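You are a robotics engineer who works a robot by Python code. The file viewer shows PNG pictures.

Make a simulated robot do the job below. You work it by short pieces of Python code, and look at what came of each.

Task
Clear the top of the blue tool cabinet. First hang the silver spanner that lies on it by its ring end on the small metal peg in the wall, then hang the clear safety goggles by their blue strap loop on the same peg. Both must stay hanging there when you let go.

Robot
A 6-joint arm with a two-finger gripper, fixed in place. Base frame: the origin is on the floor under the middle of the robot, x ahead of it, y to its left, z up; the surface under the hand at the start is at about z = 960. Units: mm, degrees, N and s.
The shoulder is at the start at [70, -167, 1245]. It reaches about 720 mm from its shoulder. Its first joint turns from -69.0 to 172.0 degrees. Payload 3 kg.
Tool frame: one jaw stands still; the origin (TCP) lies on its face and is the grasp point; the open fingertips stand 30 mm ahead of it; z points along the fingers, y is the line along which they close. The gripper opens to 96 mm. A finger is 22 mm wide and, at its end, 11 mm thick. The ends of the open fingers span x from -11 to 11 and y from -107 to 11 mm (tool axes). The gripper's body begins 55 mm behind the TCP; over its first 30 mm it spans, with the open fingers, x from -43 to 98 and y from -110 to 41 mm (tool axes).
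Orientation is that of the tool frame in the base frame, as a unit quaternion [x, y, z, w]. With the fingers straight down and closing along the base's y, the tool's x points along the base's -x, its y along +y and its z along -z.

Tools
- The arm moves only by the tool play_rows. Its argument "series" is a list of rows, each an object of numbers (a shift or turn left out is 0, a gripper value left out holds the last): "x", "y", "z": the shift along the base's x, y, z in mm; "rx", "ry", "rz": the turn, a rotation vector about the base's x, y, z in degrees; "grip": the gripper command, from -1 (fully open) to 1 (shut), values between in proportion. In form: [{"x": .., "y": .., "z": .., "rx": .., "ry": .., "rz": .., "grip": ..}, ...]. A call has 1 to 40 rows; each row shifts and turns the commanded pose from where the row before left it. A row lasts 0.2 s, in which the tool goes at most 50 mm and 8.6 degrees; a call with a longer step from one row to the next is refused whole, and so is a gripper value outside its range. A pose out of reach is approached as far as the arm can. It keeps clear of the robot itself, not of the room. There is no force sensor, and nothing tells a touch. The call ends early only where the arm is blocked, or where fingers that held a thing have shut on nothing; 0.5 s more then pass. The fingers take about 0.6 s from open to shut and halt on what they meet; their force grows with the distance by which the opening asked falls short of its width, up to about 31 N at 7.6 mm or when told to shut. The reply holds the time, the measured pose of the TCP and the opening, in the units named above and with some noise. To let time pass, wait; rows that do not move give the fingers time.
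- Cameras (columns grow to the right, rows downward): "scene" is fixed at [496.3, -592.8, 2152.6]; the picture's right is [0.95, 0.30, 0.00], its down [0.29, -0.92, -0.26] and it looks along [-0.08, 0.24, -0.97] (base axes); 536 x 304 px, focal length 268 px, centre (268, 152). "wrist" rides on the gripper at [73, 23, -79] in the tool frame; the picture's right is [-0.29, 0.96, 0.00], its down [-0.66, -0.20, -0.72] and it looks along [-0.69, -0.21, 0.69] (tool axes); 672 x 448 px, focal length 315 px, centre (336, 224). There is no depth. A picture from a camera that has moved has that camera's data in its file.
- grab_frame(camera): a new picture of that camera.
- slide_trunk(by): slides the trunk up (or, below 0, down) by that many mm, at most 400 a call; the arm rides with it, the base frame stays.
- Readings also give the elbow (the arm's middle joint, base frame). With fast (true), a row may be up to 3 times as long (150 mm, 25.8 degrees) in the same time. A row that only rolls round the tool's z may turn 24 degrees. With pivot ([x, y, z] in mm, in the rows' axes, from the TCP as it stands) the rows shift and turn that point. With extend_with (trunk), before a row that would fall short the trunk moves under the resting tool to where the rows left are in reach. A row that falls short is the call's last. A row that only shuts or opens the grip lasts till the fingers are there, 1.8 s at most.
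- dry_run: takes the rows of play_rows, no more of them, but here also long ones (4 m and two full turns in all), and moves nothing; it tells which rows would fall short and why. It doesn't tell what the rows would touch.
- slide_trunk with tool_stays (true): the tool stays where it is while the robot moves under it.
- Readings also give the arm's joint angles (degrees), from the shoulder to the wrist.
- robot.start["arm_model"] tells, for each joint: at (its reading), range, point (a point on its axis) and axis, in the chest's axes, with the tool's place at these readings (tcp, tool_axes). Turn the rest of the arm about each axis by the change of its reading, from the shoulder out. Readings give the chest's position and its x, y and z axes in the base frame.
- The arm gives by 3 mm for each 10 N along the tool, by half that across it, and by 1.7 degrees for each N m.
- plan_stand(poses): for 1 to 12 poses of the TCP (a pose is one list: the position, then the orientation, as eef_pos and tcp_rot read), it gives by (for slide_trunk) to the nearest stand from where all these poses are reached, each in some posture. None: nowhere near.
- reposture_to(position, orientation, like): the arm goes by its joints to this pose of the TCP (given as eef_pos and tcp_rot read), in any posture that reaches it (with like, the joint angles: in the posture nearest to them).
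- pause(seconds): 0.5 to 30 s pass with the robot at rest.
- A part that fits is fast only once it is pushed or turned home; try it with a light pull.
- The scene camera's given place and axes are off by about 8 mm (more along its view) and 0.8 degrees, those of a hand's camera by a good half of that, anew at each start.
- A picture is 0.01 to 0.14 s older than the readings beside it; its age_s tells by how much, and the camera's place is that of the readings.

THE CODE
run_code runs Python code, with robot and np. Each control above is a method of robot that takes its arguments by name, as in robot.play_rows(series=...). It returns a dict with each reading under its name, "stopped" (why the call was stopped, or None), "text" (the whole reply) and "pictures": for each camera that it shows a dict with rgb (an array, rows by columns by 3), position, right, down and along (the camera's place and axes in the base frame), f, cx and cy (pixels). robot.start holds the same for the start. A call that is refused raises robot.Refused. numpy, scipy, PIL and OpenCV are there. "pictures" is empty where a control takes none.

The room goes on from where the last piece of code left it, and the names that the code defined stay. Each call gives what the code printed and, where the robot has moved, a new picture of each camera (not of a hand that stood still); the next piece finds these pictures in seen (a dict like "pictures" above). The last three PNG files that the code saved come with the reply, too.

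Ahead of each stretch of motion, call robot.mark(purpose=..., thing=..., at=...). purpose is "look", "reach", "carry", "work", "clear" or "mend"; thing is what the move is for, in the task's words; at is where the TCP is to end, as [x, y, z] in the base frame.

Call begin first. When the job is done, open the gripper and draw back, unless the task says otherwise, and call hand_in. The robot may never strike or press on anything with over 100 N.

Request:
begin()

```text
The code runs in /workdir/runs/start0.
t: 0.0
eef_pos: [367.8, -427.8, 1324.5]
tcp_rot: [0.0, 1.0, 0.003, 0.001]
gripper_width: 96.0
joint angles: [-7.6, 146.9, 0.0, 71.9, 146.9, -97.5, -9.8]
elbow: [125.2, -310.1, 1458.6]
trunk travel left (down, up): [-822.0, 118.0]
chest position: [0.1, -3.3, 1245.2]
chest axes: [[1.0, 0.0, -0.0003], [0.0, 1.0, 0.0025], [0.0003, -0.0025, 1.0]]
at 0 s; pictures: scene, wrist
```

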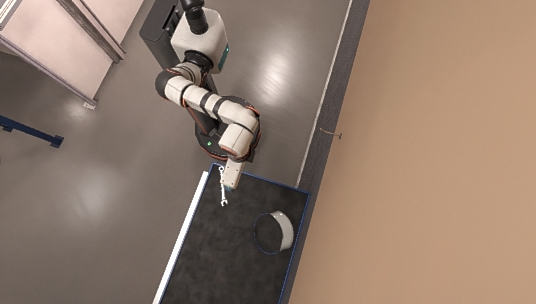

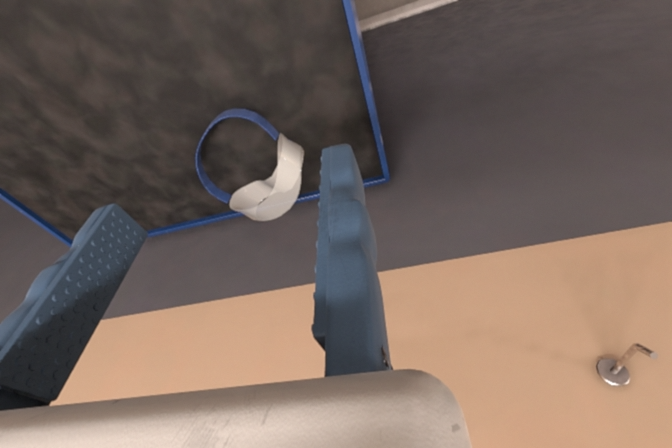

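```python
from PIL import Image
import cv2, json
s=robot.start
for k,v in s.items():
    if k not in('pictures',): print(k,v)
for c,p in s['pictures'].items():
    print(c,{k:v for k,v in p.items() if k!='rgb'})
def crop(p,box,sc,name):
    im=Image.fromarray(p['rgb'] if isinstance(p,dict) else p).crop(box)
    im=im.resize((im.width*sc,im.height*sc),Image.BICUBIC); im.save(name)
crop(s['pictures']['scene'],(190,110,360,270),6,'a.png')
crop(s['pictures']['wrist'],(572,320,672,410),8,'b.png')
crop(s['pictures']['wrist'],(170,90,330,240),6,'c.png')
```

```text
stopped None
text t: 0.0
eef_pos: [367.8, -427.8, 1324.5]
tcp_rot: [0.0, 1.0, 0.003, 0.001]
gripper_width: 96.0
joint angles: [-7.6, 146.9, 0.0, 71.9, 146.9, -97.5, -9.8]
elbow: [125.2, -310.1, 1458.6]
trunk travel left (down, up): [-822.0, 118.0]
chest position: [0.1, -3.3, 1245.2]
chest axes: [[1.0, 0.0, -0.0003], [0.0, 1.0, 0.0025], [0.0003, -0.0025, 1.0]]
t 0.0
eef_pos [367.8, -427.8, 1324.5]
tcp_rot [0.0, 1.0, 0.003, 0.001]
gripper_width 96.0
joint angles [-7.6, 146.9, 0.0, 71.9, 146.9, -97.5, -9.8]
elbow [125.2, -310.1, 1458.6]
trunk travel left (down, up) [-822.0, 118.0]
chest position [0.1, -3.3, 1245.2]
chest axes [[1.0, 0.0, -0.0003], [0.0, 1.0, 0.0025], [0.0003, -0.0025, 1.0]]
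arm_model {'at': [-7.6, 146.93, 0.0, 71.9, 146.95, -97.52, -9.84], 'range': [[-66.0, 170.0], [-23.0, 147.0], [0.0, 0.0], [2.0, 144.0], [-164.0, 164.0], [-115.0, 115.0], [-172.0, 172.0]], 'point': [[69.6, -99.5, 0.3], [69.6, -163.8, 0.4], [78.3, -206.6, 66.0], [125.9, -306.5, 215.2], [202.0, -334.9, 249.3], [365.9, -421.1, 273.0], [366.0, -421.2, 218.0]], 'axis': [[0.0, -1.0, 0.0025], [-0.9912, 0.0003, 0.132], [0.0, 0.0, 0.0], [0.072, 0.8394, 0.5388], [0.9766, -0.1692, 0.133], [-0.171, -0.9853, 0.0021], [0.0018, -0.0025, -1.0]], 'slides': [False, False, False, False, False, False, False], 'tcp': [366.3, -421.5, 83.0], 'tool_axes': [[-1.0, 0.0002, -0.0018], [0.0002, 1.0, -0.0025], [0.0018, -0.0025, -1.0]]}
scene {'position': array([ 496.3, -592.8, 2152.6]), 'right': array([0.9548, 0.2974, 0.    ]), 'down': array([ 0.2874, -0.9229, -0.2564]), 'along': array([-0.0762,  0.2448, -0.9666]), 'f': 268.0, 'cx': 268.0, 'cy': 152.0, 'age_s': 0.09}
wrist {'position': array([ 295.4, -406.9, 1403.8]), 'right': array([0.2927, 0.9562, 0.0022]), 'down': array([ 0.6607, -0.2039,  0.7225]), 'along': array([ 0.6913, -0.21  , -0.6914]), 'f': 315.2, 'cx': 336.0, 'cy': 224.0, 'age_s': 0.032}
at 0 s; pictures: a.png, b.png, c.png
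```

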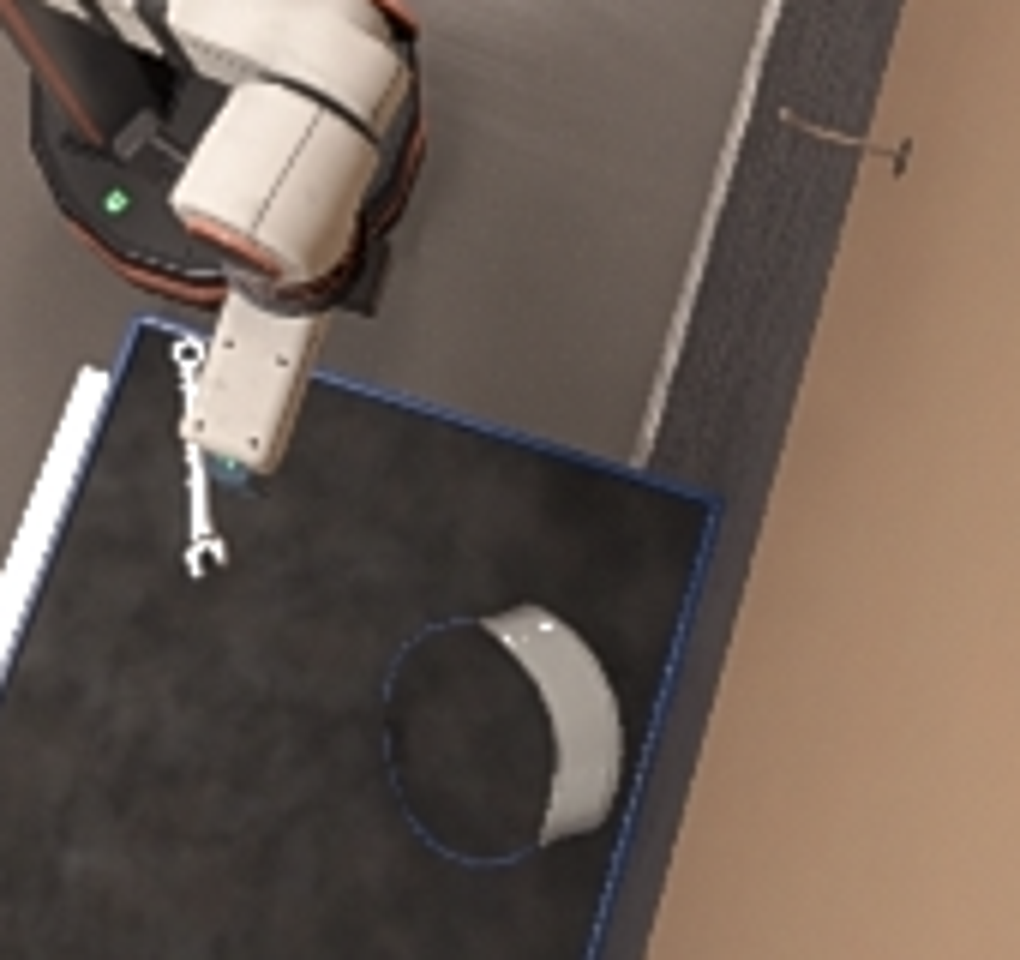

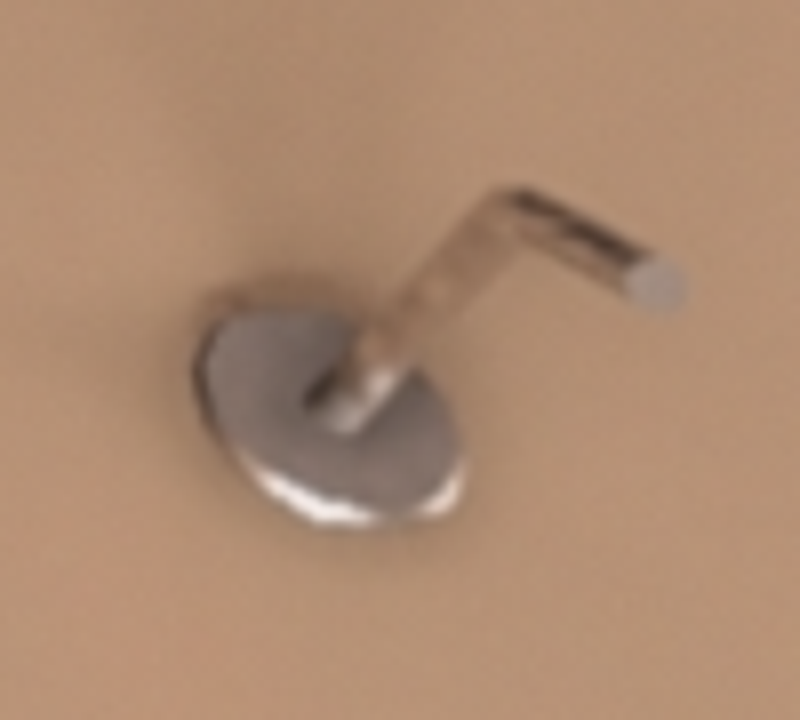

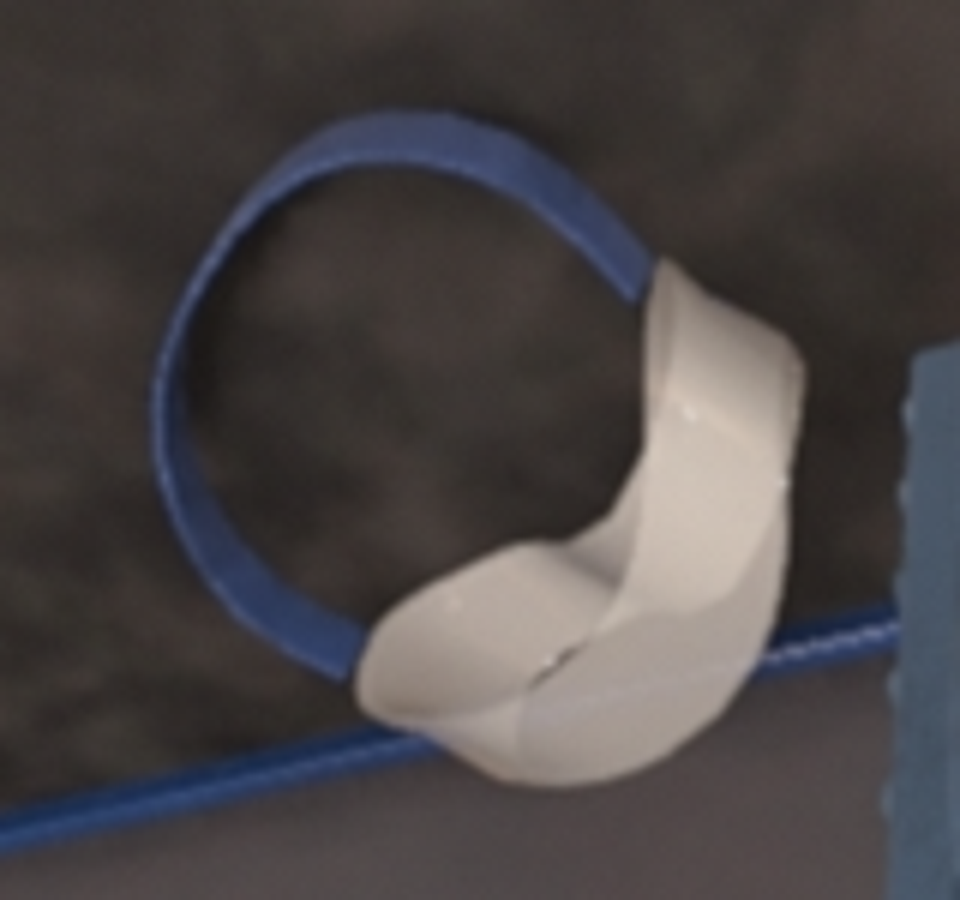

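```python
from scipy.spatial.transform import Rotation as Rot
np.set_printoptions(precision=1,suppress=True)
def ray(p,u,v):
    d=p['along']+p['right']*(u-p['cx'])/p['f']+p['down']*(v-p['cy'])/p['f']
    return np.array(p['position'],float),d/np.linalg.norm(d)
def onz(p,u,v,z):
    o,d=ray(p,u,v); return o+d*(z-o[2])/d[2]
def onx(p,u,v,x):
    o,d=ray(p,u,v); return o+d*(x-o[0])/d[0]
def tri(rs):
    A=np.zeros((3,3));b=np.zeros(3)
    for o,d in rs:
        M=np.eye(3)-np.outer(d,d);A+=M;b+=M@o
    X=np.linalg.solve(A,b)
    return X,[round(float(np.linalg.norm(np.cross(X-o,d))),1) for o,d in rs]
def proj(p,X):
    d=np.array(X)-p['position']; z=d@p['along']
    return np.array([p['cx']+p['f']*(d@p['right'])/z,p['cy']+p['f']*(d@p['down'])/z]).T
S0=s['pictures']['scene'];W0=s['pictures']['wrist']
sc=lambda x,y:(190+x/6,110+y/6)
wb=lambda x,y:(572+x/8,320+y/8)
print('peg base',tri([ray(S0,*sc(902,157)),ray(W0,*wb(335,412))]))
print('peg bend',tri([ray(S0,*sc(815,135)),ray(W0,*wb(510,205))]))
print('peg tip',tri([ray(S0,*sc(785,115)),ray(W0,*wb(657,287))]))
print('cab corner',tri([ray(S0,*sc(720,497)),ray(W0,388,179)]))
for n,q in dict(ring=(189,352),open=(205,555),corner=(141,318),corner2=(720,497),gl=(385,725),gtop=(480,620),gbot=(540,845),gr=(622,760)).items():
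    print(n,onz(S0,*sc(*q),960))
fr=[robot.grab_frame(camera='scene')['pictures']['scene'] for i in range(6)]
avg=np.mean([f['rgb'].astype(float) for f in fr],0).astype(np.uint8)
crop(avg,(205,158,245,214),18,'a.png')
crop(avg,(312,120,352,150),24,'b.png')
```

```text
peg base (array([ 642.9, -257. , 1307.1]), [1.5, 1.5])
peg bend (array([ 593.8, -255.8, 1303.7]), [0.2, 0.2])
peg tip (array([ 574.1, -257.3, 1318.8]), [1.7, 1.7])
cab corner (array([ 631.8, -418.7,  989.9]), [0.3, 0.3])
ring [ 224.4 -428.   960. ]
open [ 286.9 -566.7  960. ]
corner [ 180.7 -414.1  960. ]
corner2 [ 635.3 -414.   960. ]
gl [ 449.4 -640.9  960. ]
gtop [ 492.5 -551.1  960. ]
gbot [ 577.8 -685.2  960. ]
gr [ 617.  -613.6  960. ]
at 0 s; pictures: a.png, b.png
```

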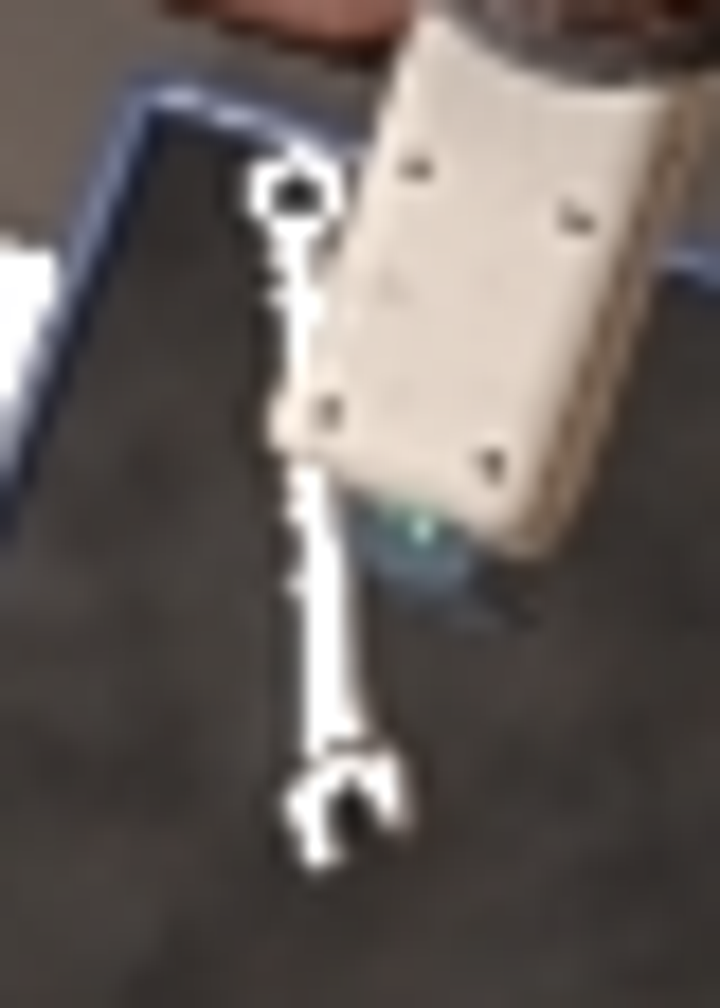

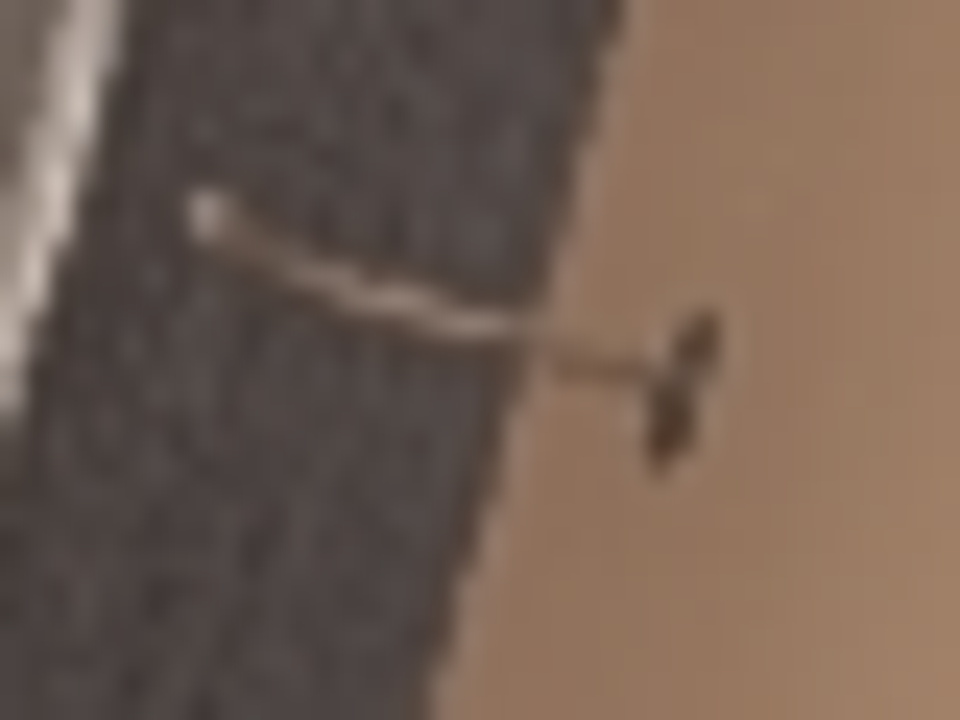

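```python
from scipy.optimize import least_squares
AM=s['arm_model']
def fk(q,chest=np.array(s['chest position']),full=False):
    R=np.eye(3);t=np.zeros(3);pts=[]
    for i in range(7):
        a=np.array(AM['axis'][i]);p=np.array(AM['point'][i])
        pts.append(R@p+t)
        if np.linalg.norm(a)<.5: continue
        Ri=Rot.from_rotvec(a/np.linalg.norm(a)*np.radians(q[i]-AM['at'][i])).as_matrix()
        t=t+R@(p-Ri@p);R=R@Ri
    C=np.array(s['chest axes']).T
    P=C@(R@np.array(AM['tcp'])+t)+chest; RR=C@R@np.array(AM['tool_axes']).T
    if full: return P,RR,[C@p+chest for p in pts]
    return P,RR
idx=[0,1,3,4,5,6]
lo=np.array([AM['range'][i][0] for i in idx]);hi=np.array([AM['range'][i][1] for i in idx])
def ik(P,R,q0,chest=np.array(s['chest position'])):
    def f(x):
        q=np.zeros(7);q[idx]=x;p,r=fk(q,chest)
        return np.r_[p-P,200*Rot.from_matrix(r@R.T).as_rotvec()]
    x0=np.clip(np.array(q0,float)[idx],lo+.01,hi-.01)
    r=least_squares(f,x0,bounds=(lo,hi));q=np.zeros(7);q[idx]=r.x
    return q,np.linalg.norm(r.fun)
def allik(P,R,chest=np.array(s['chest position']),n=25):
    out=[];rg=np.random.default_rng(0)
    for k in range(n):
        q0=np.zeros(7);q0[idx]=rg.uniform(lo,hi)
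        q,e=ik(np.array(P,float),R,q0,chest)
        if e<1 and all(np.abs(q-o).max()>2 for o in out): out.append(q)
    return out
def frame(x,z):
    z=np.array(z,float);z/=np.linalg.norm(z);x=np.array(x,float);x-=z*(x@z);x/=np.linalg.norm(x)
    return np.c_[x,np.cross(z,x),z]
print(fk(s['joint angles']))
Rg=frame([-.41,.91,0],[0,0,-1])
print('grasp',allik([243,-468,992],Rg))
for dz in (0,-100,-200,100):
  ch=np.array(s['chest position'])+[0,0,dz]
  print(dz,'grasp',allik([243,-468,992],Rg,ch))
  for P,z in (([545,-262,1290],[1,0,-.4]),([605,-262,1262],[1,0,0])):
    print(dz,P,allik(P,frame([0,0,1],z),ch))
```

```text
(array([ 366.4, -425.2, 1327. ]), array([[-1.,  0.,  0.],
       [ 0.,  1., -0.],
       [-0., -0., -1.]]))
grasp []
0 grasp []
0 [545, -262, 1290] [array([  51.4,   43.5,    0. ,  105.6, -138.5,   84.7,   10.7]), array([ -8.4, 147. ,   0. , 100.8, -84.2,   7.2,  51.9]), array([ -8.1, 132.6,   0. , 120.4,  26.3, -23.3, -71. ])]
0 [605, -262, 1262] [array([  37.5,   38.5,    0. ,  100.4, -148.2,   46. ,    9. ]), array([-31.9, 141.3,   0. , 100.7, -30.4, -40.7, -10.2])]
-100 grasp []
-100 [545, -262, 1290] [array([  74.3,   33.5,    0. ,   93.3, -146.3,   98.8,    1.8]), array([ -2.7, 147. ,   0. ,  92.5, -37.5,  17. ,   4.7])]
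-100 [605, -262, 1262] [array([  56.5,   34.3,    0. ,   94.6, -147.2,   60.4,    3. ]), array([-19.2, 145. ,   0. ,  95.7, -27.4, -24.1,  -8.1])]
-200 grasp []
-200 [545, -262, 1290] [array([  97.2,   24.5,    0. ,   73. , -158.1,  103.3,   -7.1])]
-200 [605, -262, 1262] [array([  77.6,   27.5,    0. ,   81.5, -151.4,   70.1,   -4.2])]
100 grasp []
100 [545, -262, 1290] [array([  29.6,   50.4,    0. ,  111.3, -138.9,   66.3,   17.8]), array([  29.3,   15.6,    0. ,  123. ,   12.2,  -83.2, -171.5]), array([-23.9, 124.8,   0. , 119.5,  -3.3, -30.7, -52.3])]
100 [605, -262, 1262] [array([  22.8,   36.9,    0. ,   98.5, -152.3,   29.9,   10.2]), array([-49.8, 143.8,   0. ,  97.4, -33.1, -55.9,  -5.3])]
at 0 s; pictures: none, as the robot has not moved
```

```python
def pose(P,R): return list(map(float,P))+list(map(float,Rot.from_matrix(R).as_quat()))
print(robot.plan_stand(poses=[pose([243,-468,992],Rg)])['text'])
print(robot.plan_stand(poses=[pose([243,-468,992],frame([.41,-.91,0],[0,0,-1]))])['text'])
for dz in (118,0,-100,-200,-300,-400):
  ch=np.array(s['chest position'])+[0,0,dz]
  print(dz,allik([243,-468,992],Rg,ch,40), ik(np.array([243,-468,992.]),Rg,s['joint angles'],ch))
print(robot.dry_run(series=[dict(x=-130,y=-20,z=-230,rz=-66),dict(z=-100,x=5,y=-20)])['text'])
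```

```text
by: None
by: None
118 [] (array([-42.8,  88.9,   0. ,  97.7,  85.2, -54.2,  74. ]), np.float64(39.12180902793218))
0 [] (array([-17.9,  91.3,   0. ,  93.7,  95.4, -87.6,  68.7]), np.float64(82.78301590739353))
-100 [] (array([   6.7,   91.8,    0. ,   93.1,   97.9, -112.5,   70.3]), np.float64(89.24893556585855))
-200 [] (array([  16.9,  106.4,    0. ,   93.6,  111.3, -115. ,   70.7]), np.float64(69.01614384470912))
-300 [] (array([  24.6,  120.4,    0. ,   91.8,  121.1, -115. ,   67.4]), np.float64(31.538231723574345))
-400 [] (array([  16.9,  138.1,    0. ,   75.4,  132.4, -115. ,   54.1]), np.float64(12.662728709093665))
would fall short: row 1, 2 (row 1: joint 5 at its end (1 is at the shoulder); short by 159.0 mm and 40.0 degrees; no clear posture reaches the last pose from here; with extend_with the robot looks for a place from which the rows are in reach)
at 0 s; pictures: scene, wrist
```

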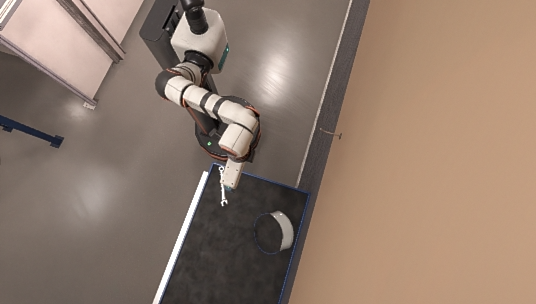

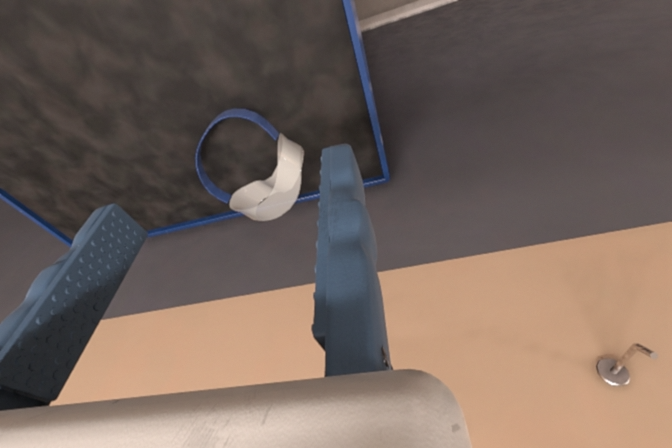

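```python
import time
# faster fk
AX=[np.array(AM['axis'][i])/np.linalg.norm(AM['axis'][i]) for i in idx];PT=[np.array(AM['point'][i]) for i in idx];AT=np.array(AM['at'])[idx]
KK=[np.array([[0,-a[2],a[1]],[a[2],0,-a[0]],[-a[1],a[0],0]]) for a in AX];K2=[k@k for k in KK]
CH=np.array(s['chest axes']).T;CH0=np.array(s['chest position']);TC=np.array(AM['tcp']);TA=np.array(AM['tool_axes']).T
I3=np.eye(3)
def fkj(x,dz):
    R=CH;t=CH0+[0,0,dz];ps=[];ax=[]
    for i in range(6):
        ps.append(R@PT[i]+t);ax.append(R@AX[i]);a=np.radians(x[i]-AT[i])
        Ri=I3+np.sin(a)*KK[i]+(1-np.cos(a))*K2[i];t=t+R@(PT[i]-Ri@PT[i]);R=R@Ri
    P=R@TC+t;ps=np.array(ps);ax=np.array(ax)
    return P,R@TA,np.r_[np.cross(ax,P-ps).T,200*ax.T],ps
def ik2(P,R,x0,dz,it=40,clip=True):
    x=np.array(x0,float)
    for k in range(it):
        p,r,J,_=fkj(x,dz);e=np.r_[P-p,200*cv2.Rodrigues(R@r.T)[0].ravel()]
        n=np.linalg.norm(e)
        if n<.2:break
        d=np.degrees(np.linalg.solve(J.T@J+(20+.02*n*n)*np.eye(6),J.T@e));m=np.abs(d).max()
        x=x+d*min(1,30/m)
        if clip:x=np.clip(x,lo,hi)
    return x,n
def allik2(P,R,dz,n=16):
    out=[];rg=np.random.default_rng(0)
    for k in range(n):
        x,e=ik2(np.array(P,float),R,rg.uniform(lo,hi),dz,clip=False);x=(x+180)%360-180
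        if e<1 and (x>=lo).all() and (x<=hi).all() and all(np.abs(x-o).max()>2 for o in out): out.append(x)
    return [o.round().astype(int).tolist() for o in out]
u=np.array([-.41,.91,0]);u/=np.linalg.norm(u);G=np.array([245,-472,962.])
t0=time.time()
for dz in (118,60,0,-100,-200,-300,-400,-500):
  for tilt in (-30,-20,-10,0,10,20,30,40):
    z=-u*np.sin(np.radians(tilt))+np.array([0,0,-1])*np.cos(np.radians(tilt))
    o=allik2(G-30*z,frame(u,z),dz)
    if o: print(dz,tilt,o)
print(time.time()-t0)
```

```text
118 -30 [[8, 61, 32, -106, 100, -167], [-1, 62, 63, 85, -100, 41]]
118 -20 [[-18, 71, 54, -85, 83, -155], [-30, 82, 82, 104, -71, 50]]
60 -30 [[-5, 72, 45, -89, 101, -159], [-18, 82, 74, 110, -91, 45], [-59, 112, 66, 154, -72, 25], [-64, 101, 52, -28, 78, -170]]
-400 10 [[24, 137, 85, 126, -113, 58]]
-400 20 [[30, 129, 72, -77, 115, -141], [33, 134, 98, 117, -110, 64]]
-400 30 [[38, 127, 84, -84, 112, -136], [42, 129, 110, 107, -110, 70]]
-400 40 [[45, 124, 95, -93, 111, -131]]
-500 30 [[18, 146, 52, -69, 111, -154]]
-500 40 [[27, 146, 67, -74, 104, -147]]
3.880452871322632
at 0 s; pictures: none, as the robot has not moved
```

```python
def Rsp(tilt,side=0,u=u):
    z=-u*np.sin(np.radians(tilt))+np.array([0,0,-1])*np.cos(np.radians(tilt))
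    return Rot.from_rotvec(u*np.radians(side)).as_matrix()@frame(u,z)
for side in (0,5,-5):
 for tilt in (-10,-13,-16,-19,-22,-25):
  R=Rsp(tilt,side)
  print(side,tilt,[allik2(G-(30+b)*R[:,2],R,115,24) for b in (0,50,100)])
print()
for yaw in (-15,0,15):
 for P,z in (([525,-262,1300],[1,0,-.1]),([560,-262,1265],[1,0,0]),([605,-262,1250],[1,0,.3])):
    print(yaw,P,allik2(P,Rot.from_euler('z',yaw,degrees=True).as_matrix()@frame([0,0,1],z),115,40))
```

```text
0 -10 [[], [], []]
0 -13 [[], [], []]
0 -16 [[[-34, 81, 62, -71, 70, -152], [-52, 91, 64, -52, 60, -157]], [], []]
0 -19 [[[-22, 74, 56, -81, 80, -154], [-39, 91, 84, 114, -63, 48], [-64, 98, 62, -35, 58, -165]], [], []]
0 -22 [[[-14, 69, 51, -88, 87, -157], [-24, 78, 80, 101, -78, 49]], [[-15, 77, 51, -82, 90, -157], [-54, 96, 55, -41, 72, -165]], [[-11, 81, 48, -81, 96, -158], [-38, 93, 50, -54, 85, -162]]]
0 -25 [[[-6, 66, 45, -94, 93, -160], [-15, 71, 75, 95, -87, 47]], [[-2, 71, 43, -94, 98, -161], [-14, 78, 73, 101, -91, 45]], [[9, 73, 38, -101, 106, -163], [-5, 80, 68, 100, -99, 44], [-59, 102, 44, -31, 83, -171]]]
5 -10 [[], [], []]
5 -13 [[[-30, 80, 65, -81, 72, -144], [-52, 94, 67, -57, 58, -149]], [], []]
5 -16 [[[-21, 74, 60, -88, 80, -147], [-38, 90, 88, 105, -64, 57], [-61, 99, 65, -44, 57, -156]], [], []]
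5 -19 [[[-13, 70, 55, -93, 87, -150], [-23, 77, 84, 94, -80, 56]], [[-15, 77, 56, -86, 90, -150], [-49, 97, 59, -51, 72, -155]], [[-12, 82, 54, -84, 95, -150], [-32, 93, 56, -64, 85, -153]]]
5 -22 [[[-7, 67, 50, -98, 92, -153], [-15, 71, 79, 89, -89, 53]], [[-3, 72, 49, -97, 98, -153], [-15, 79, 79, 97, -90, 53], [-61, 103, 55, -36, 72, -162]], [[6, 74, 46, -102, 106, -155], [-8, 82, 76, 98, -98, 52], [-51, 102, 50, -43, 81, -161]]]
5 -25 [[[0, 64, 44, -103, 97, -157], [-8, 66, 74, 85, -96, 50]], [[7, 68, 42, -106, 103, -158], [-3, 70, 72, 88, -101, 50]], [[19, 69, 37, -115, 111, -161], [8, 70, 67, 83, -111, 48], [-65, 108, 43, -28, 84, -168]]]
-5 -10 [[], [], []]
-5 -13 [[], [], []]
-5 -16 [[], [], []]
-5 -19 [[[-33, 78, 58, -67, 72, -160], [-58, 92, 62, -38, 59, -168]], [], []]
-5 -22 [[[-21, 72, 51, -77, 81, -161], [-34, 86, 79, 115, -67, 41]], [[-37, 86, 53, -56, 78, -165]], []]
-5 -25 [[[-11, 68, 45, -85, 89, -164], [-22, 76, 74, 105, -80, 41]], [[-11, 74, 43, -81, 93, -165], [-27, 87, 72, 118, -79, 37]], [[-2, 77, 38, -86, 101, -167], [-32, 97, 65, 130, -82, 31]]]

-15 [525, -262, 1300] [[18, -4, 125, -19, -59, -172], [-35, 134, 127, -10, -69, -34]]
-15 [560, -262, 1265] [[15, -2, 112, -25, -39, -162], [-49, 147, 115, -11, -75, -18]]
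-15 [605, -262, 1250] [[17, 20, 103, 142, 23, 52], [18, 13, 82, -105, -14, -65]]
0 [525, -262, 1300] [[13, 66, 122, -155, 43, 46], [12, 20, 129, 7, -57, -165], [-30, 115, 121, -31, -46, -40]]
0 [560, -262, 1265] [[12, 49, 112, -162, 31, 33], [12, 13, 117, 4, -39, -170], [-47, 134, 108, -37, -60, -15]]
0 [605, -262, 1250] [[17, 9, 89, -21, 0, -150], [17, 31, 90, -164, 1, 15], [17, 8, 94, 0, -4, -172]]
15 [525, -262, 1300] [[-21, 130, 128, 147, 41, 152], [5, 74, 109, -115, 16, 11], [4, 49, 127, 30, -36, -156], [-22, 107, 108, -69, -21, -11]]
15 [560, -262, 1265] [[-43, 147, 118, 140, 65, 170], [10, 46, 96, -96, 18, -36], [-45, 130, 97, -65, -50, 6]]
15 [605, -262, 1250] [[16, 26, 101, 74, -13, 137], [19, 20, 78, -44, 21, -113]]
at 0 s; pictures: none, as the robot has not moved
```

```python
q0=np.array(s['joint angles'])[idx]
P0,R0,_,_=fkj(q0,0)
q1,e=ik2(P0,R0,q0,115);print(q1,e)
Rpre=Rsp(-25,2);Ppre=G+6*u-120*Rpre[:,2]+14*Rpre[:,1]
q2,e=ik2(Ppre,Rpre,[-5,80,68,100,-99,44],115);print(Ppre,q2,e)
for t in np.linspace(0,1,9):
    p,r,J,ps=fkj(q1+(q2-q1)*t,115);print(p,r[:,2]*100,'elbow',ps[2],np.linalg.svd(J)[1][-1].round(1),np.sign(np.linalg.det(J)))
Rg=Rsp(-21,2)
print(robot.plan_stand(poses=[pose(Ppre,Rpre),pose(G-30*Rg[:,2]+8*Rg[:,1],Rg)])['text'])
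```

```text
[ -0.  127.9  97.6 127.7 -85.2   6. ] 0.11818984292090641
[ 279.6 -505.5 1070.2] [  -0.3   74.4   71.6   92.8 -103.    49.6] 0.1562029586363917
[ 366.5 -425.2 1327. ] [   0.2   -0.1 -100. ] elbow [  97.3 -374.1 1521.6] 45.4 1.0
[ 364.2 -447.9 1308. ] [  0.2   3.7 -99.9] elbow [  97.4 -391.5 1496.3] 37.4 1.0
[ 359.5 -468.7 1284.4] [ -0.5   7.6 -99.7] elbow [  97.4 -405.9 1469.3] 28.9 1.0
[ 352.1 -486.8 1256.3] [ -1.9  11.7 -99.3] elbow [  97.4 -416.9 1440.7] 20.1 1.0
[ 342.2 -501.1 1224.1] [ -4.1  16.1 -98.6] elbow [  97.3 -424.6 1411.1] 11.0 1.0
[ 329.9 -510.8 1188.6] [ -7.1  20.9 -97.5] elbow [  97.3 -428.8 1380.7] 1.9 1.0
[ 315.2 -515.1 1150.4] [-10.8  26.  -96. ] elbow [  97.2 -429.4 1350.1] 6.8 -1.0
[ 298.4 -513.4 1110.5] [-15.2  31.5 -93.7] elbow [  97.  -426.5 1319.6] 14.8 -1.0
[ 279.6 -505.3 1070.2] [-20.3  37.2 -90.6] elbow [  96.9 -420.  1289.7] 21.8 -1.0
by: 100.0
at 0 s; pictures: scene, wrist
```

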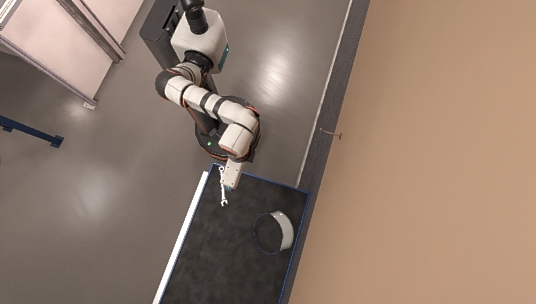

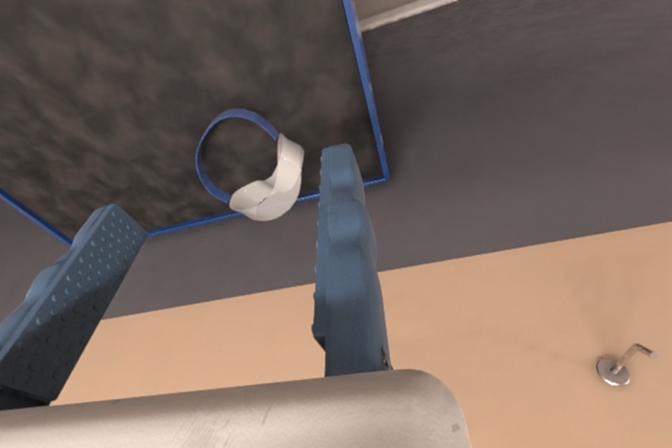

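```python
V={}
def snap(name,n=5,cam='wrist'):
    rs=[robot.grab_frame(camera=cam) for i in range(n)]
    ps=[r['pictures'][cam] for r in rs];p=dict(ps[-1])
    p['rgb']=np.mean([q['rgb'].astype(float) for q in ps],0).round().astype(np.uint8)
    for k in('position','right','down','along'):p[k]=np.mean([q[k] for q in ps],0)
    if 'eef_pos' in rs[0]:
        p['P']=np.mean([r['eef_pos'] for r in rs],0);p['R']=Rot.from_quat([r['tcp_rot'] for r in rs]).mean().as_matrix();p['w']=np.mean([r['gripper_width'] for r in rs])
    p['text']=rs[-1]['text']
    V[name]=p;return p
p=snap('w0',8);print(p['text']);snap('s0',8,'scene')
robot.mark(purpose='reach',thing='silver spanner',at=Ppre.tolist())
r=robot.slide_trunk(by=115,tool_stays=True);print(r['text'])
if r['stopped'] is None:
    like=np.zeros(7);like[idx]=q2
    r=robot.reposture_to(position=Ppre.tolist(),orientation=Rot.from_matrix(Rpre).as_quat().tolist(),like=like.tolist());print(r['text'])
```

```text
taken
t: 2.3
eef_pos: [367.4, -427.3, 1324.3]
tcp_rot: [0.0, 1.0, 0.003, 0.001]
gripper_width: 96.0
joint angles: [0.1, 127.8, 0.0, 97.8, 127.5, -85.2, 6.2]
elbow: [97.8, -374.5, 1521.3]
trunk travel left (down, up): [-937.0, 3.0]
chest position: [0.7, -3.2, 1360.2]
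chest axes: [[1.0, 0.0, -0.0002], [0.0, 1.0, 0.0026], [0.0002, -0.0026, 1.0]]
t: 4.9
eef_pos: [279.7, -505.7, 1071.1]
tcp_rot: [0.533, 0.818, 0.102, -0.191]
gripper_width: 96.0
joint angles: [-2.9, 76.5, 0.0, 73.4, 95.6, -101.1, 50.7]
elbow: [92.3, -422.4, 1296.5]
trunk travel left (down, up): [-937.0, 3.0]
chest position: [-0.2, -3.8, 1359.3]
chest axes: [[1.0, 0.0, 0.0], [0.0, 1.0, 0.003], [0.0, -0.003, 1.0]]
at 5 s; pictures: scene, wrist
```

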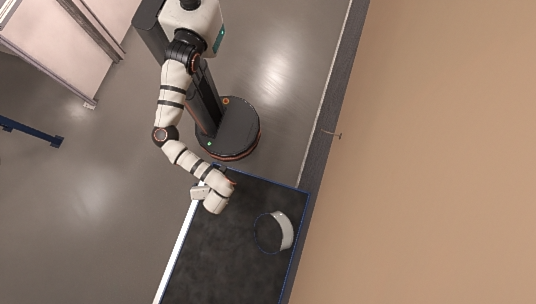

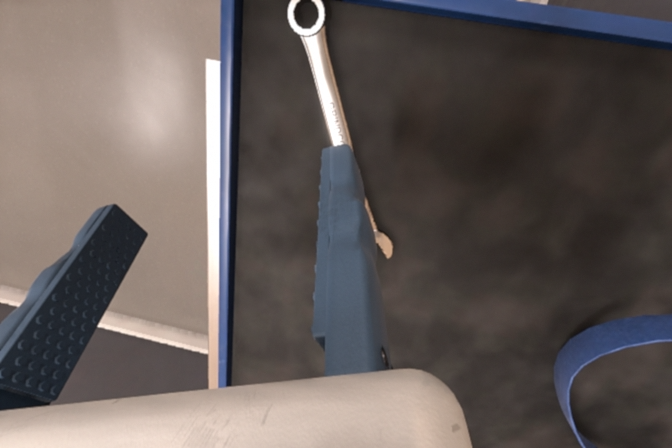

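```python
def st(r):
    global curP,curR,curQ,curDZ,curW
    curP=np.array(r['eef_pos']);curR=Rot.from_quat(r['tcp_rot']).as_matrix();curQ=np.array(r['joint angles'])[idx];curDZ=r['chest position'][2]-CH0[2];curW=r['gripper_width']
    print(r['stopped'],'P',curP,'q',curQ,'w',curW,'dz',round(curDZ,1),'t',r['t'])
st(r)
W1=snap('w1',6);print({k:v for k,v in W1.items() if k!='rgb'})
print(robot.grab_frame(camera='wrist').keys())
def camR(p):return np.c_[p['right'],p['down'],p['along']]
with np.printoptions(precision=4):
  print(curR.T@(W1['position']-curP),curR.T@camR(W1))
  Rs=Rot.from_quat(s['tcp_rot']).as_matrix();print(Rs.T@(W0['position']-s['eef_pos']),Rs.T@camR(W0))
crop(W1,(260,0,420,160),6,'a.png');crop(W1,(290,130,420,280),6,'b.png');crop(W1,(60,180,180,300),8,'c.png')
for q in((306,14),(340,142),(385,245)):print(onz(W1,*q,964))
```

```text
None P [ 279.7 -505.7 1071.1] q [  -2.9   76.5   73.4   95.6 -101.1   50.7] w 96.0 dz 114.1 t 4.9
{'position': array([ 291. , -464.4, 1171.5]), 'right': array([ 1. ,  0.1, -0.2]), 'down': array([ 0.2, -0.9,  0.4]), 'along': array([-0.1, -0.4, -0.9]), 'f': 315.2, 'cx': 336.0, 'cy': 224.0, 'age_s': 0.022, 'text': 'taken'}
dict_keys(['stopped', 'text', 'taken', 'pictures'])
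[ 72.6298  23.5823 -77.9893] [[-0.2938 -0.662  -0.6895]
 [ 0.9559 -0.2039 -0.2115]
 [-0.0006 -0.7212  0.6927]]
[ 72.2414  21.3759 -79.3178] [[-0.2927 -0.6621 -0.6899]
 [ 0.9562 -0.1996 -0.2141]
 [ 0.0041 -0.7224  0.6915]]
[ 234.8 -431.5  964. ]
[ 265.2 -498.8  964. ]
[ 309.  -565.2  964. ]
at 5 s; pictures: a.png, b.png, c.png
```

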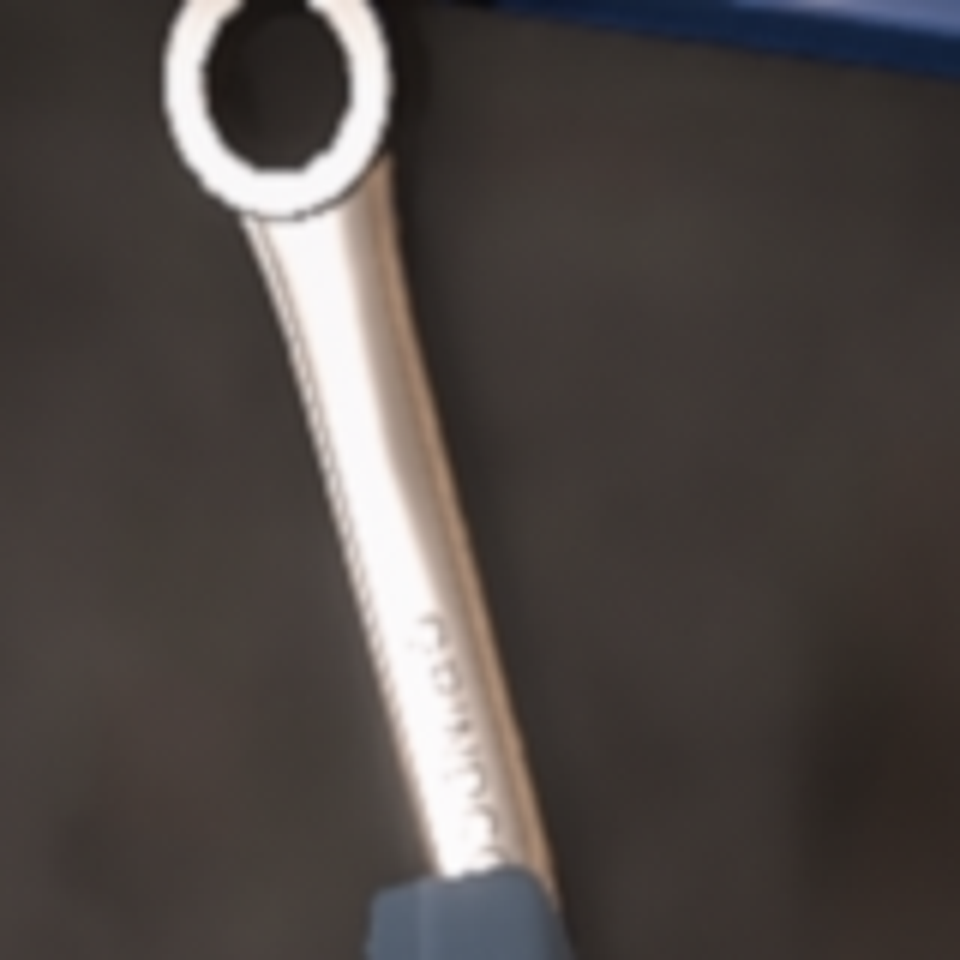

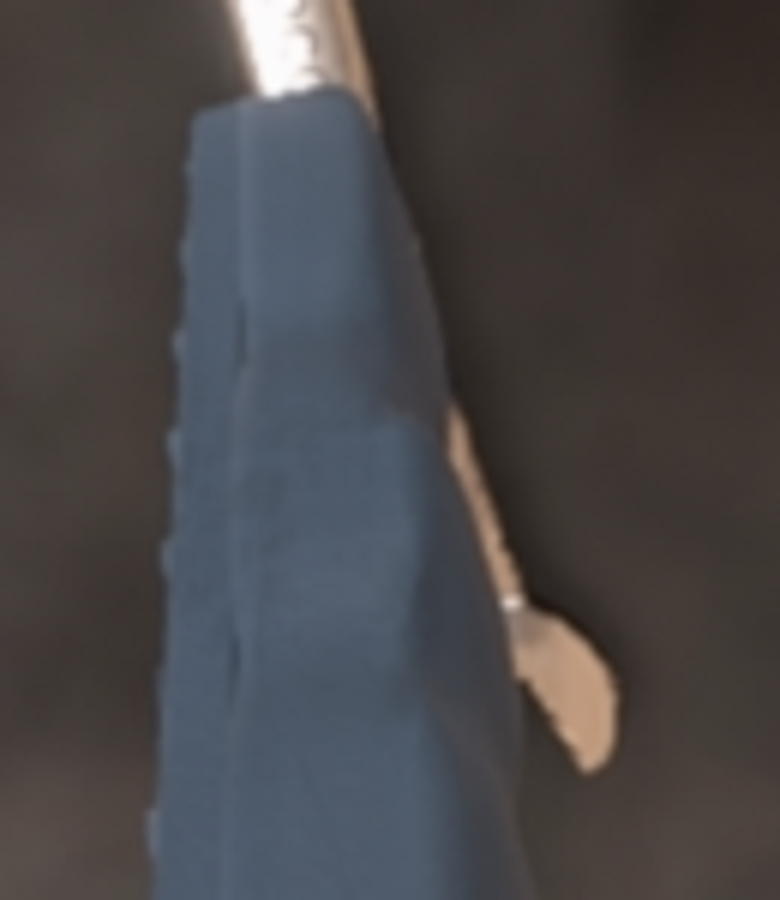

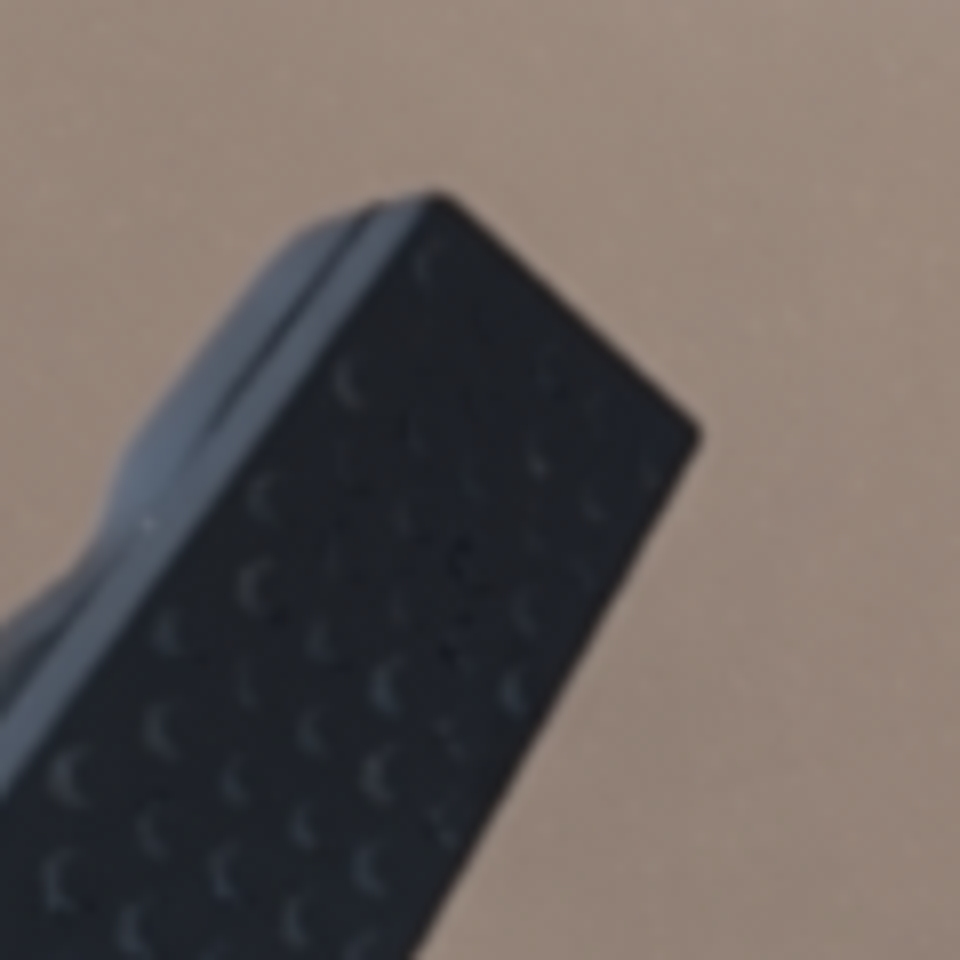

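```python
for i in range(3):
    p=robot.grab_frame(camera='wrist')['pictures']['wrist'];print(p['position'],p['along']*1000)
Rc=Rot.from_matrix([curR.T@camR(W1),Rs.T@camR(W0)]).mean().as_matrix();tc=np.array([72.6,22.7,-78.8])
def camT(Rc,tc):return dict(position=tc,right=Rc[:,0],down=Rc[:,1],along=Rc[:,2],f=315.2,cx=336.,cy=224.)
CT=camT(Rc,tc)
for X,uv in (([11,-96,30],(114.4,203.6)),([-11,-96,30],(148,234.3)),([11,0,30],(322,148.7)),([11,11,30],(349,143.5))):print(proj(CT,X),uv)
a=lambda x,y:(260+x/6,y/6)
for z in(964,):
  L=[onz(W1,*a(*q),z) for q in((163,85),(393,85),(207,85),(349,85),(300,380),(428,350),(432,870),(550,850))];print(np.array(L))
  print([np.linalg.norm(L[i]-L[i+1]) for i in(0,2,4,6)]);d=(L[4]+L[5]-L[6]-L[7]);print(d/np.linalg.norm(d)*1000);d=(L[0]+L[1]-L[6]-L[7]);print(d/np.linalg.norm(d)*1000)
```

```text
[ 291.  -464.4 1171.5] [ -86.3 -404.6 -910.4]
[ 291.  -464.4 1171.5] [ -86.3 -404.6 -910.4]
[ 291.  -464.4 1171.5] [ -86.3 -404.6 -910.4]
[126.2 193.6] (114.4, 203.6)
[159.1 225.5] (148, 234.3)
[327.1 138.7] (322, 148.7)
[354.5 131.3] (349, 143.5)
[[ 223.7 -432.9  964. ]
 [ 246.1 -430.2  964. ]
 [ 228.  -432.4  964. ]
 [ 241.8 -430.7  964. ]
 [ 240.1 -456.2  964. ]
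 [ 252.6 -451.8  964. ]
 [ 260.3 -501.7  964. ]
 [ 272.7 -497.3  964. ]]
[np.float64(22.52661831169369), np.float64(13.907135185323389), np.float64(13.303732243966751), np.float64(13.142319500310727)]
[-405.6  914.1    0. ]
[-422.1  906.5    0. ]
at 5 s; pictures: none, as the robot has not moved
```

```python
obsF=[([11,-96,30],(114.4,203.6)),([-11,-96,30],(148,234.3)),([11,0,30],(322,148.7))]
def res(x):
    C=camT(Rot.from_rotvec(np.radians(x[3:6])).as_matrix()@Rc,tc+x[:3])
    return np.r_[np.concatenate([(proj(C,X)-uv)/1. for X,uv in obsF]),x[:3]/4,x[3:6]/.35]
f=least_squares(res,np.zeros(6));print(f.x,f.fun);cal=f.x
def fix(p,cal_=None):
    c=cal if cal_ is None else cal_
    Rt=camR(p)@Rc.T;Pt=p['position']-Rt@tc
    R2=Rt@Rot.from_rotvec(np.radians(c[3:6])).as_matrix()@Rc
    q=dict(p);q.update(position=Pt+Rt@(tc+c[:3]),right=R2[:,0],down=R2[:,1],along=R2[:,2],P=Pt,R=Rt);return q
F1=fix(W1)
ring=onz(F1,306.3,14,968);mid=onz(F1,341.8,143.3,964);print(ring,mid)
u=ring-mid;u[2]=0;u/=np.linalg.norm(u);print(u*1000)
# contact corner (tool -11,y,30) 58 mm from ring centre
Cc=ring-58*u;Cc[2]=961
for tilt in(-19,-20,-21,-22):
    Rg=Rsp(tilt,2,u);Pg=Cc-Rg@np.array([-11,-9,30]);print(tilt,Pg,ik2(Pg,Rg,curQ,curDZ))
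R2=Rsp(-22,2,u);P2=Cc-R2@np.array([-11,-14,30+30]);print(P2,ik2(P2,R2,curQ,curDZ))
def rows_to(wps,P=None,R=None,smax=30,amax=7,grip=None,nmin=1):
    P=curP if P is None else P;R=curR if R is None else R;rows=[]
    for w in wps:
        P1,R1=np.array(w[0],float),w[1];sm=w[2] if len(w)>2 else smax
        d=P1-P;rv=np.degrees(Rot.from_matrix(R1@R.T).as_rotvec())
        n=max(nmin,int(np.ceil(max(np.linalg.norm(d)/sm,np.linalg.norm(rv)/amax))))
        rows+=[dict(zip(('x','y','z','rx','ry','rz'),map(float,np.r_[d,rv]/n))) for i in range(n)];P,R=P1,R1
    if grip is not None:rows[0]['grip']=grip
    return rows
cmdP,cmdR=Ppre.copy(),Rpre.copy()
Rg=Rsp(-20,2,u);Pg=Cc-Rg@np.array([-11,-9,30])
print(robot.dry_run(series=rows_to([(P2,R2),(Pg,Rg,10)],cmdP,cmdR,smax=18))['text'])
```

```text
[-0.4  1.5  6.5 -0.1  0.  -0.3] [-0.4 -0.6  1.   0.8 -0.4 -0.3 -0.1  0.4  1.6 -0.2  0.1 -0.8]
[ 238.2 -430.2  968. ] [ 268.1 -495.4  964. ]
[-416.1  909.3    0. ]
-19 [ 271.3 -478.2  992.6] (array([-15.3,  71.8,  81.8,  89.1, -84.6,  54.5]), np.float64(0.010559523349308137))
-20 [ 271.5 -478.7  992.6] (array([-12.9,  70.1,  80.1,  87.8, -87.2,  53.5]), np.float64(0.018769109455936017))
-21 [ 271.8 -479.2  992.6] (array([-10.5,  68.4,  78.3,  86.6, -89.7,  52.5]), np.float64(0.020915843362335856))
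-22 [ 272.  -479.7  992.6] (array([ -8.2,  66.9,  76.5,  85.5, -92. ,  51.5]), np.float64(0.01895014516411363))
[ 282.1 -487.4 1020.2] (array([ -5. ,  69.4,  76.1,  87.3, -95.4,  52. ]), np.float64(0.00043789322405837316))
every row is in reach
at 5 s; pictures: scene, wrist
```

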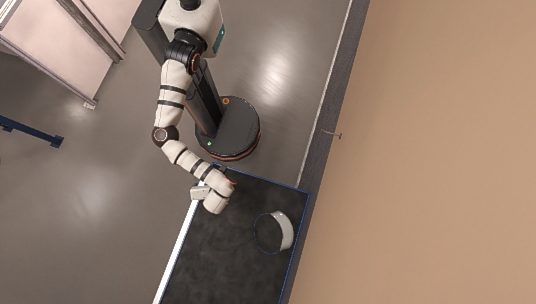

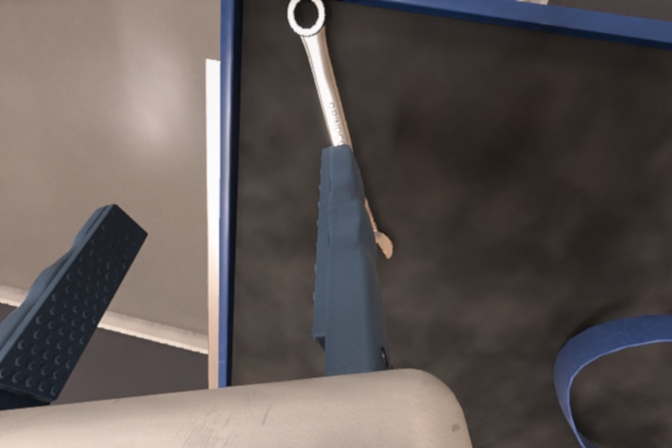

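```python
Cc=ring-55*u;Cc[2]=961
for tilt in(-12,-14,-15,-16,-17,-18):
    Rg=Rsp(tilt,2,u);Pg=Cc-Rg@np.array([-11,-9,30]);x,e=ik2(Pg,Rg,curQ,curDZ)
    print(tilt,Pg,x,round(e,1),np.linalg.svd(fkj(x,curDZ)[2])[1][-1].round(1),proj(camT(Rc,tc+cal[:3]),Rg.T@(ring-Pg)))
R2=Rsp(-19,2,u);P2=Cc-R2@np.array([-11,-14,30+30]);print(P2,ik2(P2,R2,curQ,curDZ))
Rg=Rsp(-16,2,u);Pg=Cc-Rg@np.array([-11,-9,30])
t=robot.dry_run(series=rows_to([(P2,R2),(Pg,Rg,10)],cmdP,cmdR,smax=14))['text'];print(t)
def go(wps,grip=None,**k):
    global cmdP,cmdR
    rows=rows_to(wps,cmdP,cmdR,grip=grip,**k)
    r=robot.play_rows(series=rows);st(r)
    if r['stopped'] is None: cmdP,cmdR=np.array(wps[-1][0],float),wps[-1][1]
    else: print(r['text']);cmdP,cmdR=curP.copy(),curR.copy()
    print('err',curP-wps[-1][0],np.degrees(Rot.from_matrix(curR@wps[-1][1].T).as_rotvec()))
    return r
gw=lambda w:1-2*w/96
if t.startswith('every'):
    robot.mark(purpose='reach',thing='silver spanner',at=Pg.tolist())
    r=go([(P2,R2)],grip=gw(32),smax=14);W2=snap('w2')
    crop(W2,(220,0,420,300),4,'a.png')
```

```text
-12 [ 268.4 -471.9  992.3] [-48.9 102.7  91.5 114.2 -48.1  58.5] 9.9 9.0 [261.9  61.1]
-14 [ 268.9 -472.9  992.4] [-37.1  90.6  90.1 104.1 -61.3  58.4] 0.2 4.1 [263.2  59.5]
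-15 [ 269.1 -473.4  992.5] [-30.6  84.3  89.1  98.5 -68.3  58.5] 0.1 11.7 [263.8  58.9]
-16 [ 269.4 -473.9  992.5] [-26.2  80.4  87.6  95.5 -73.1  57.9] 0.0 16.5 [264.5  58.2]
-17 [ 269.6 -474.4  992.6] [-22.9  77.6  86.1  93.5 -76.8  57. ] 0.1 20.0 [265.1  57.7]
-18 [ 269.8 -474.9  992.6] [-19.9  75.2  84.6  91.9 -80.1  56.1] 0.0 22.8 [265.8  57.2]
[ 279.6 -481.8 1020.8] (array([-16.9,  78.3,  83.2,  95.6, -83.9,  55.5]), np.float64(0.01418919354993429))
every row is in reach
None P [ 279.3 -480.6 1020.4] q [-20.4  81.4  84.7  98.9 -80.6  56.1] w 31.5 dz 114.1 t 6.3
err [-0.3  1.2 -0.4] [ 0.1 -0.1 -0.2]
at 6 s; pictures: scene, wrist, a.png
```

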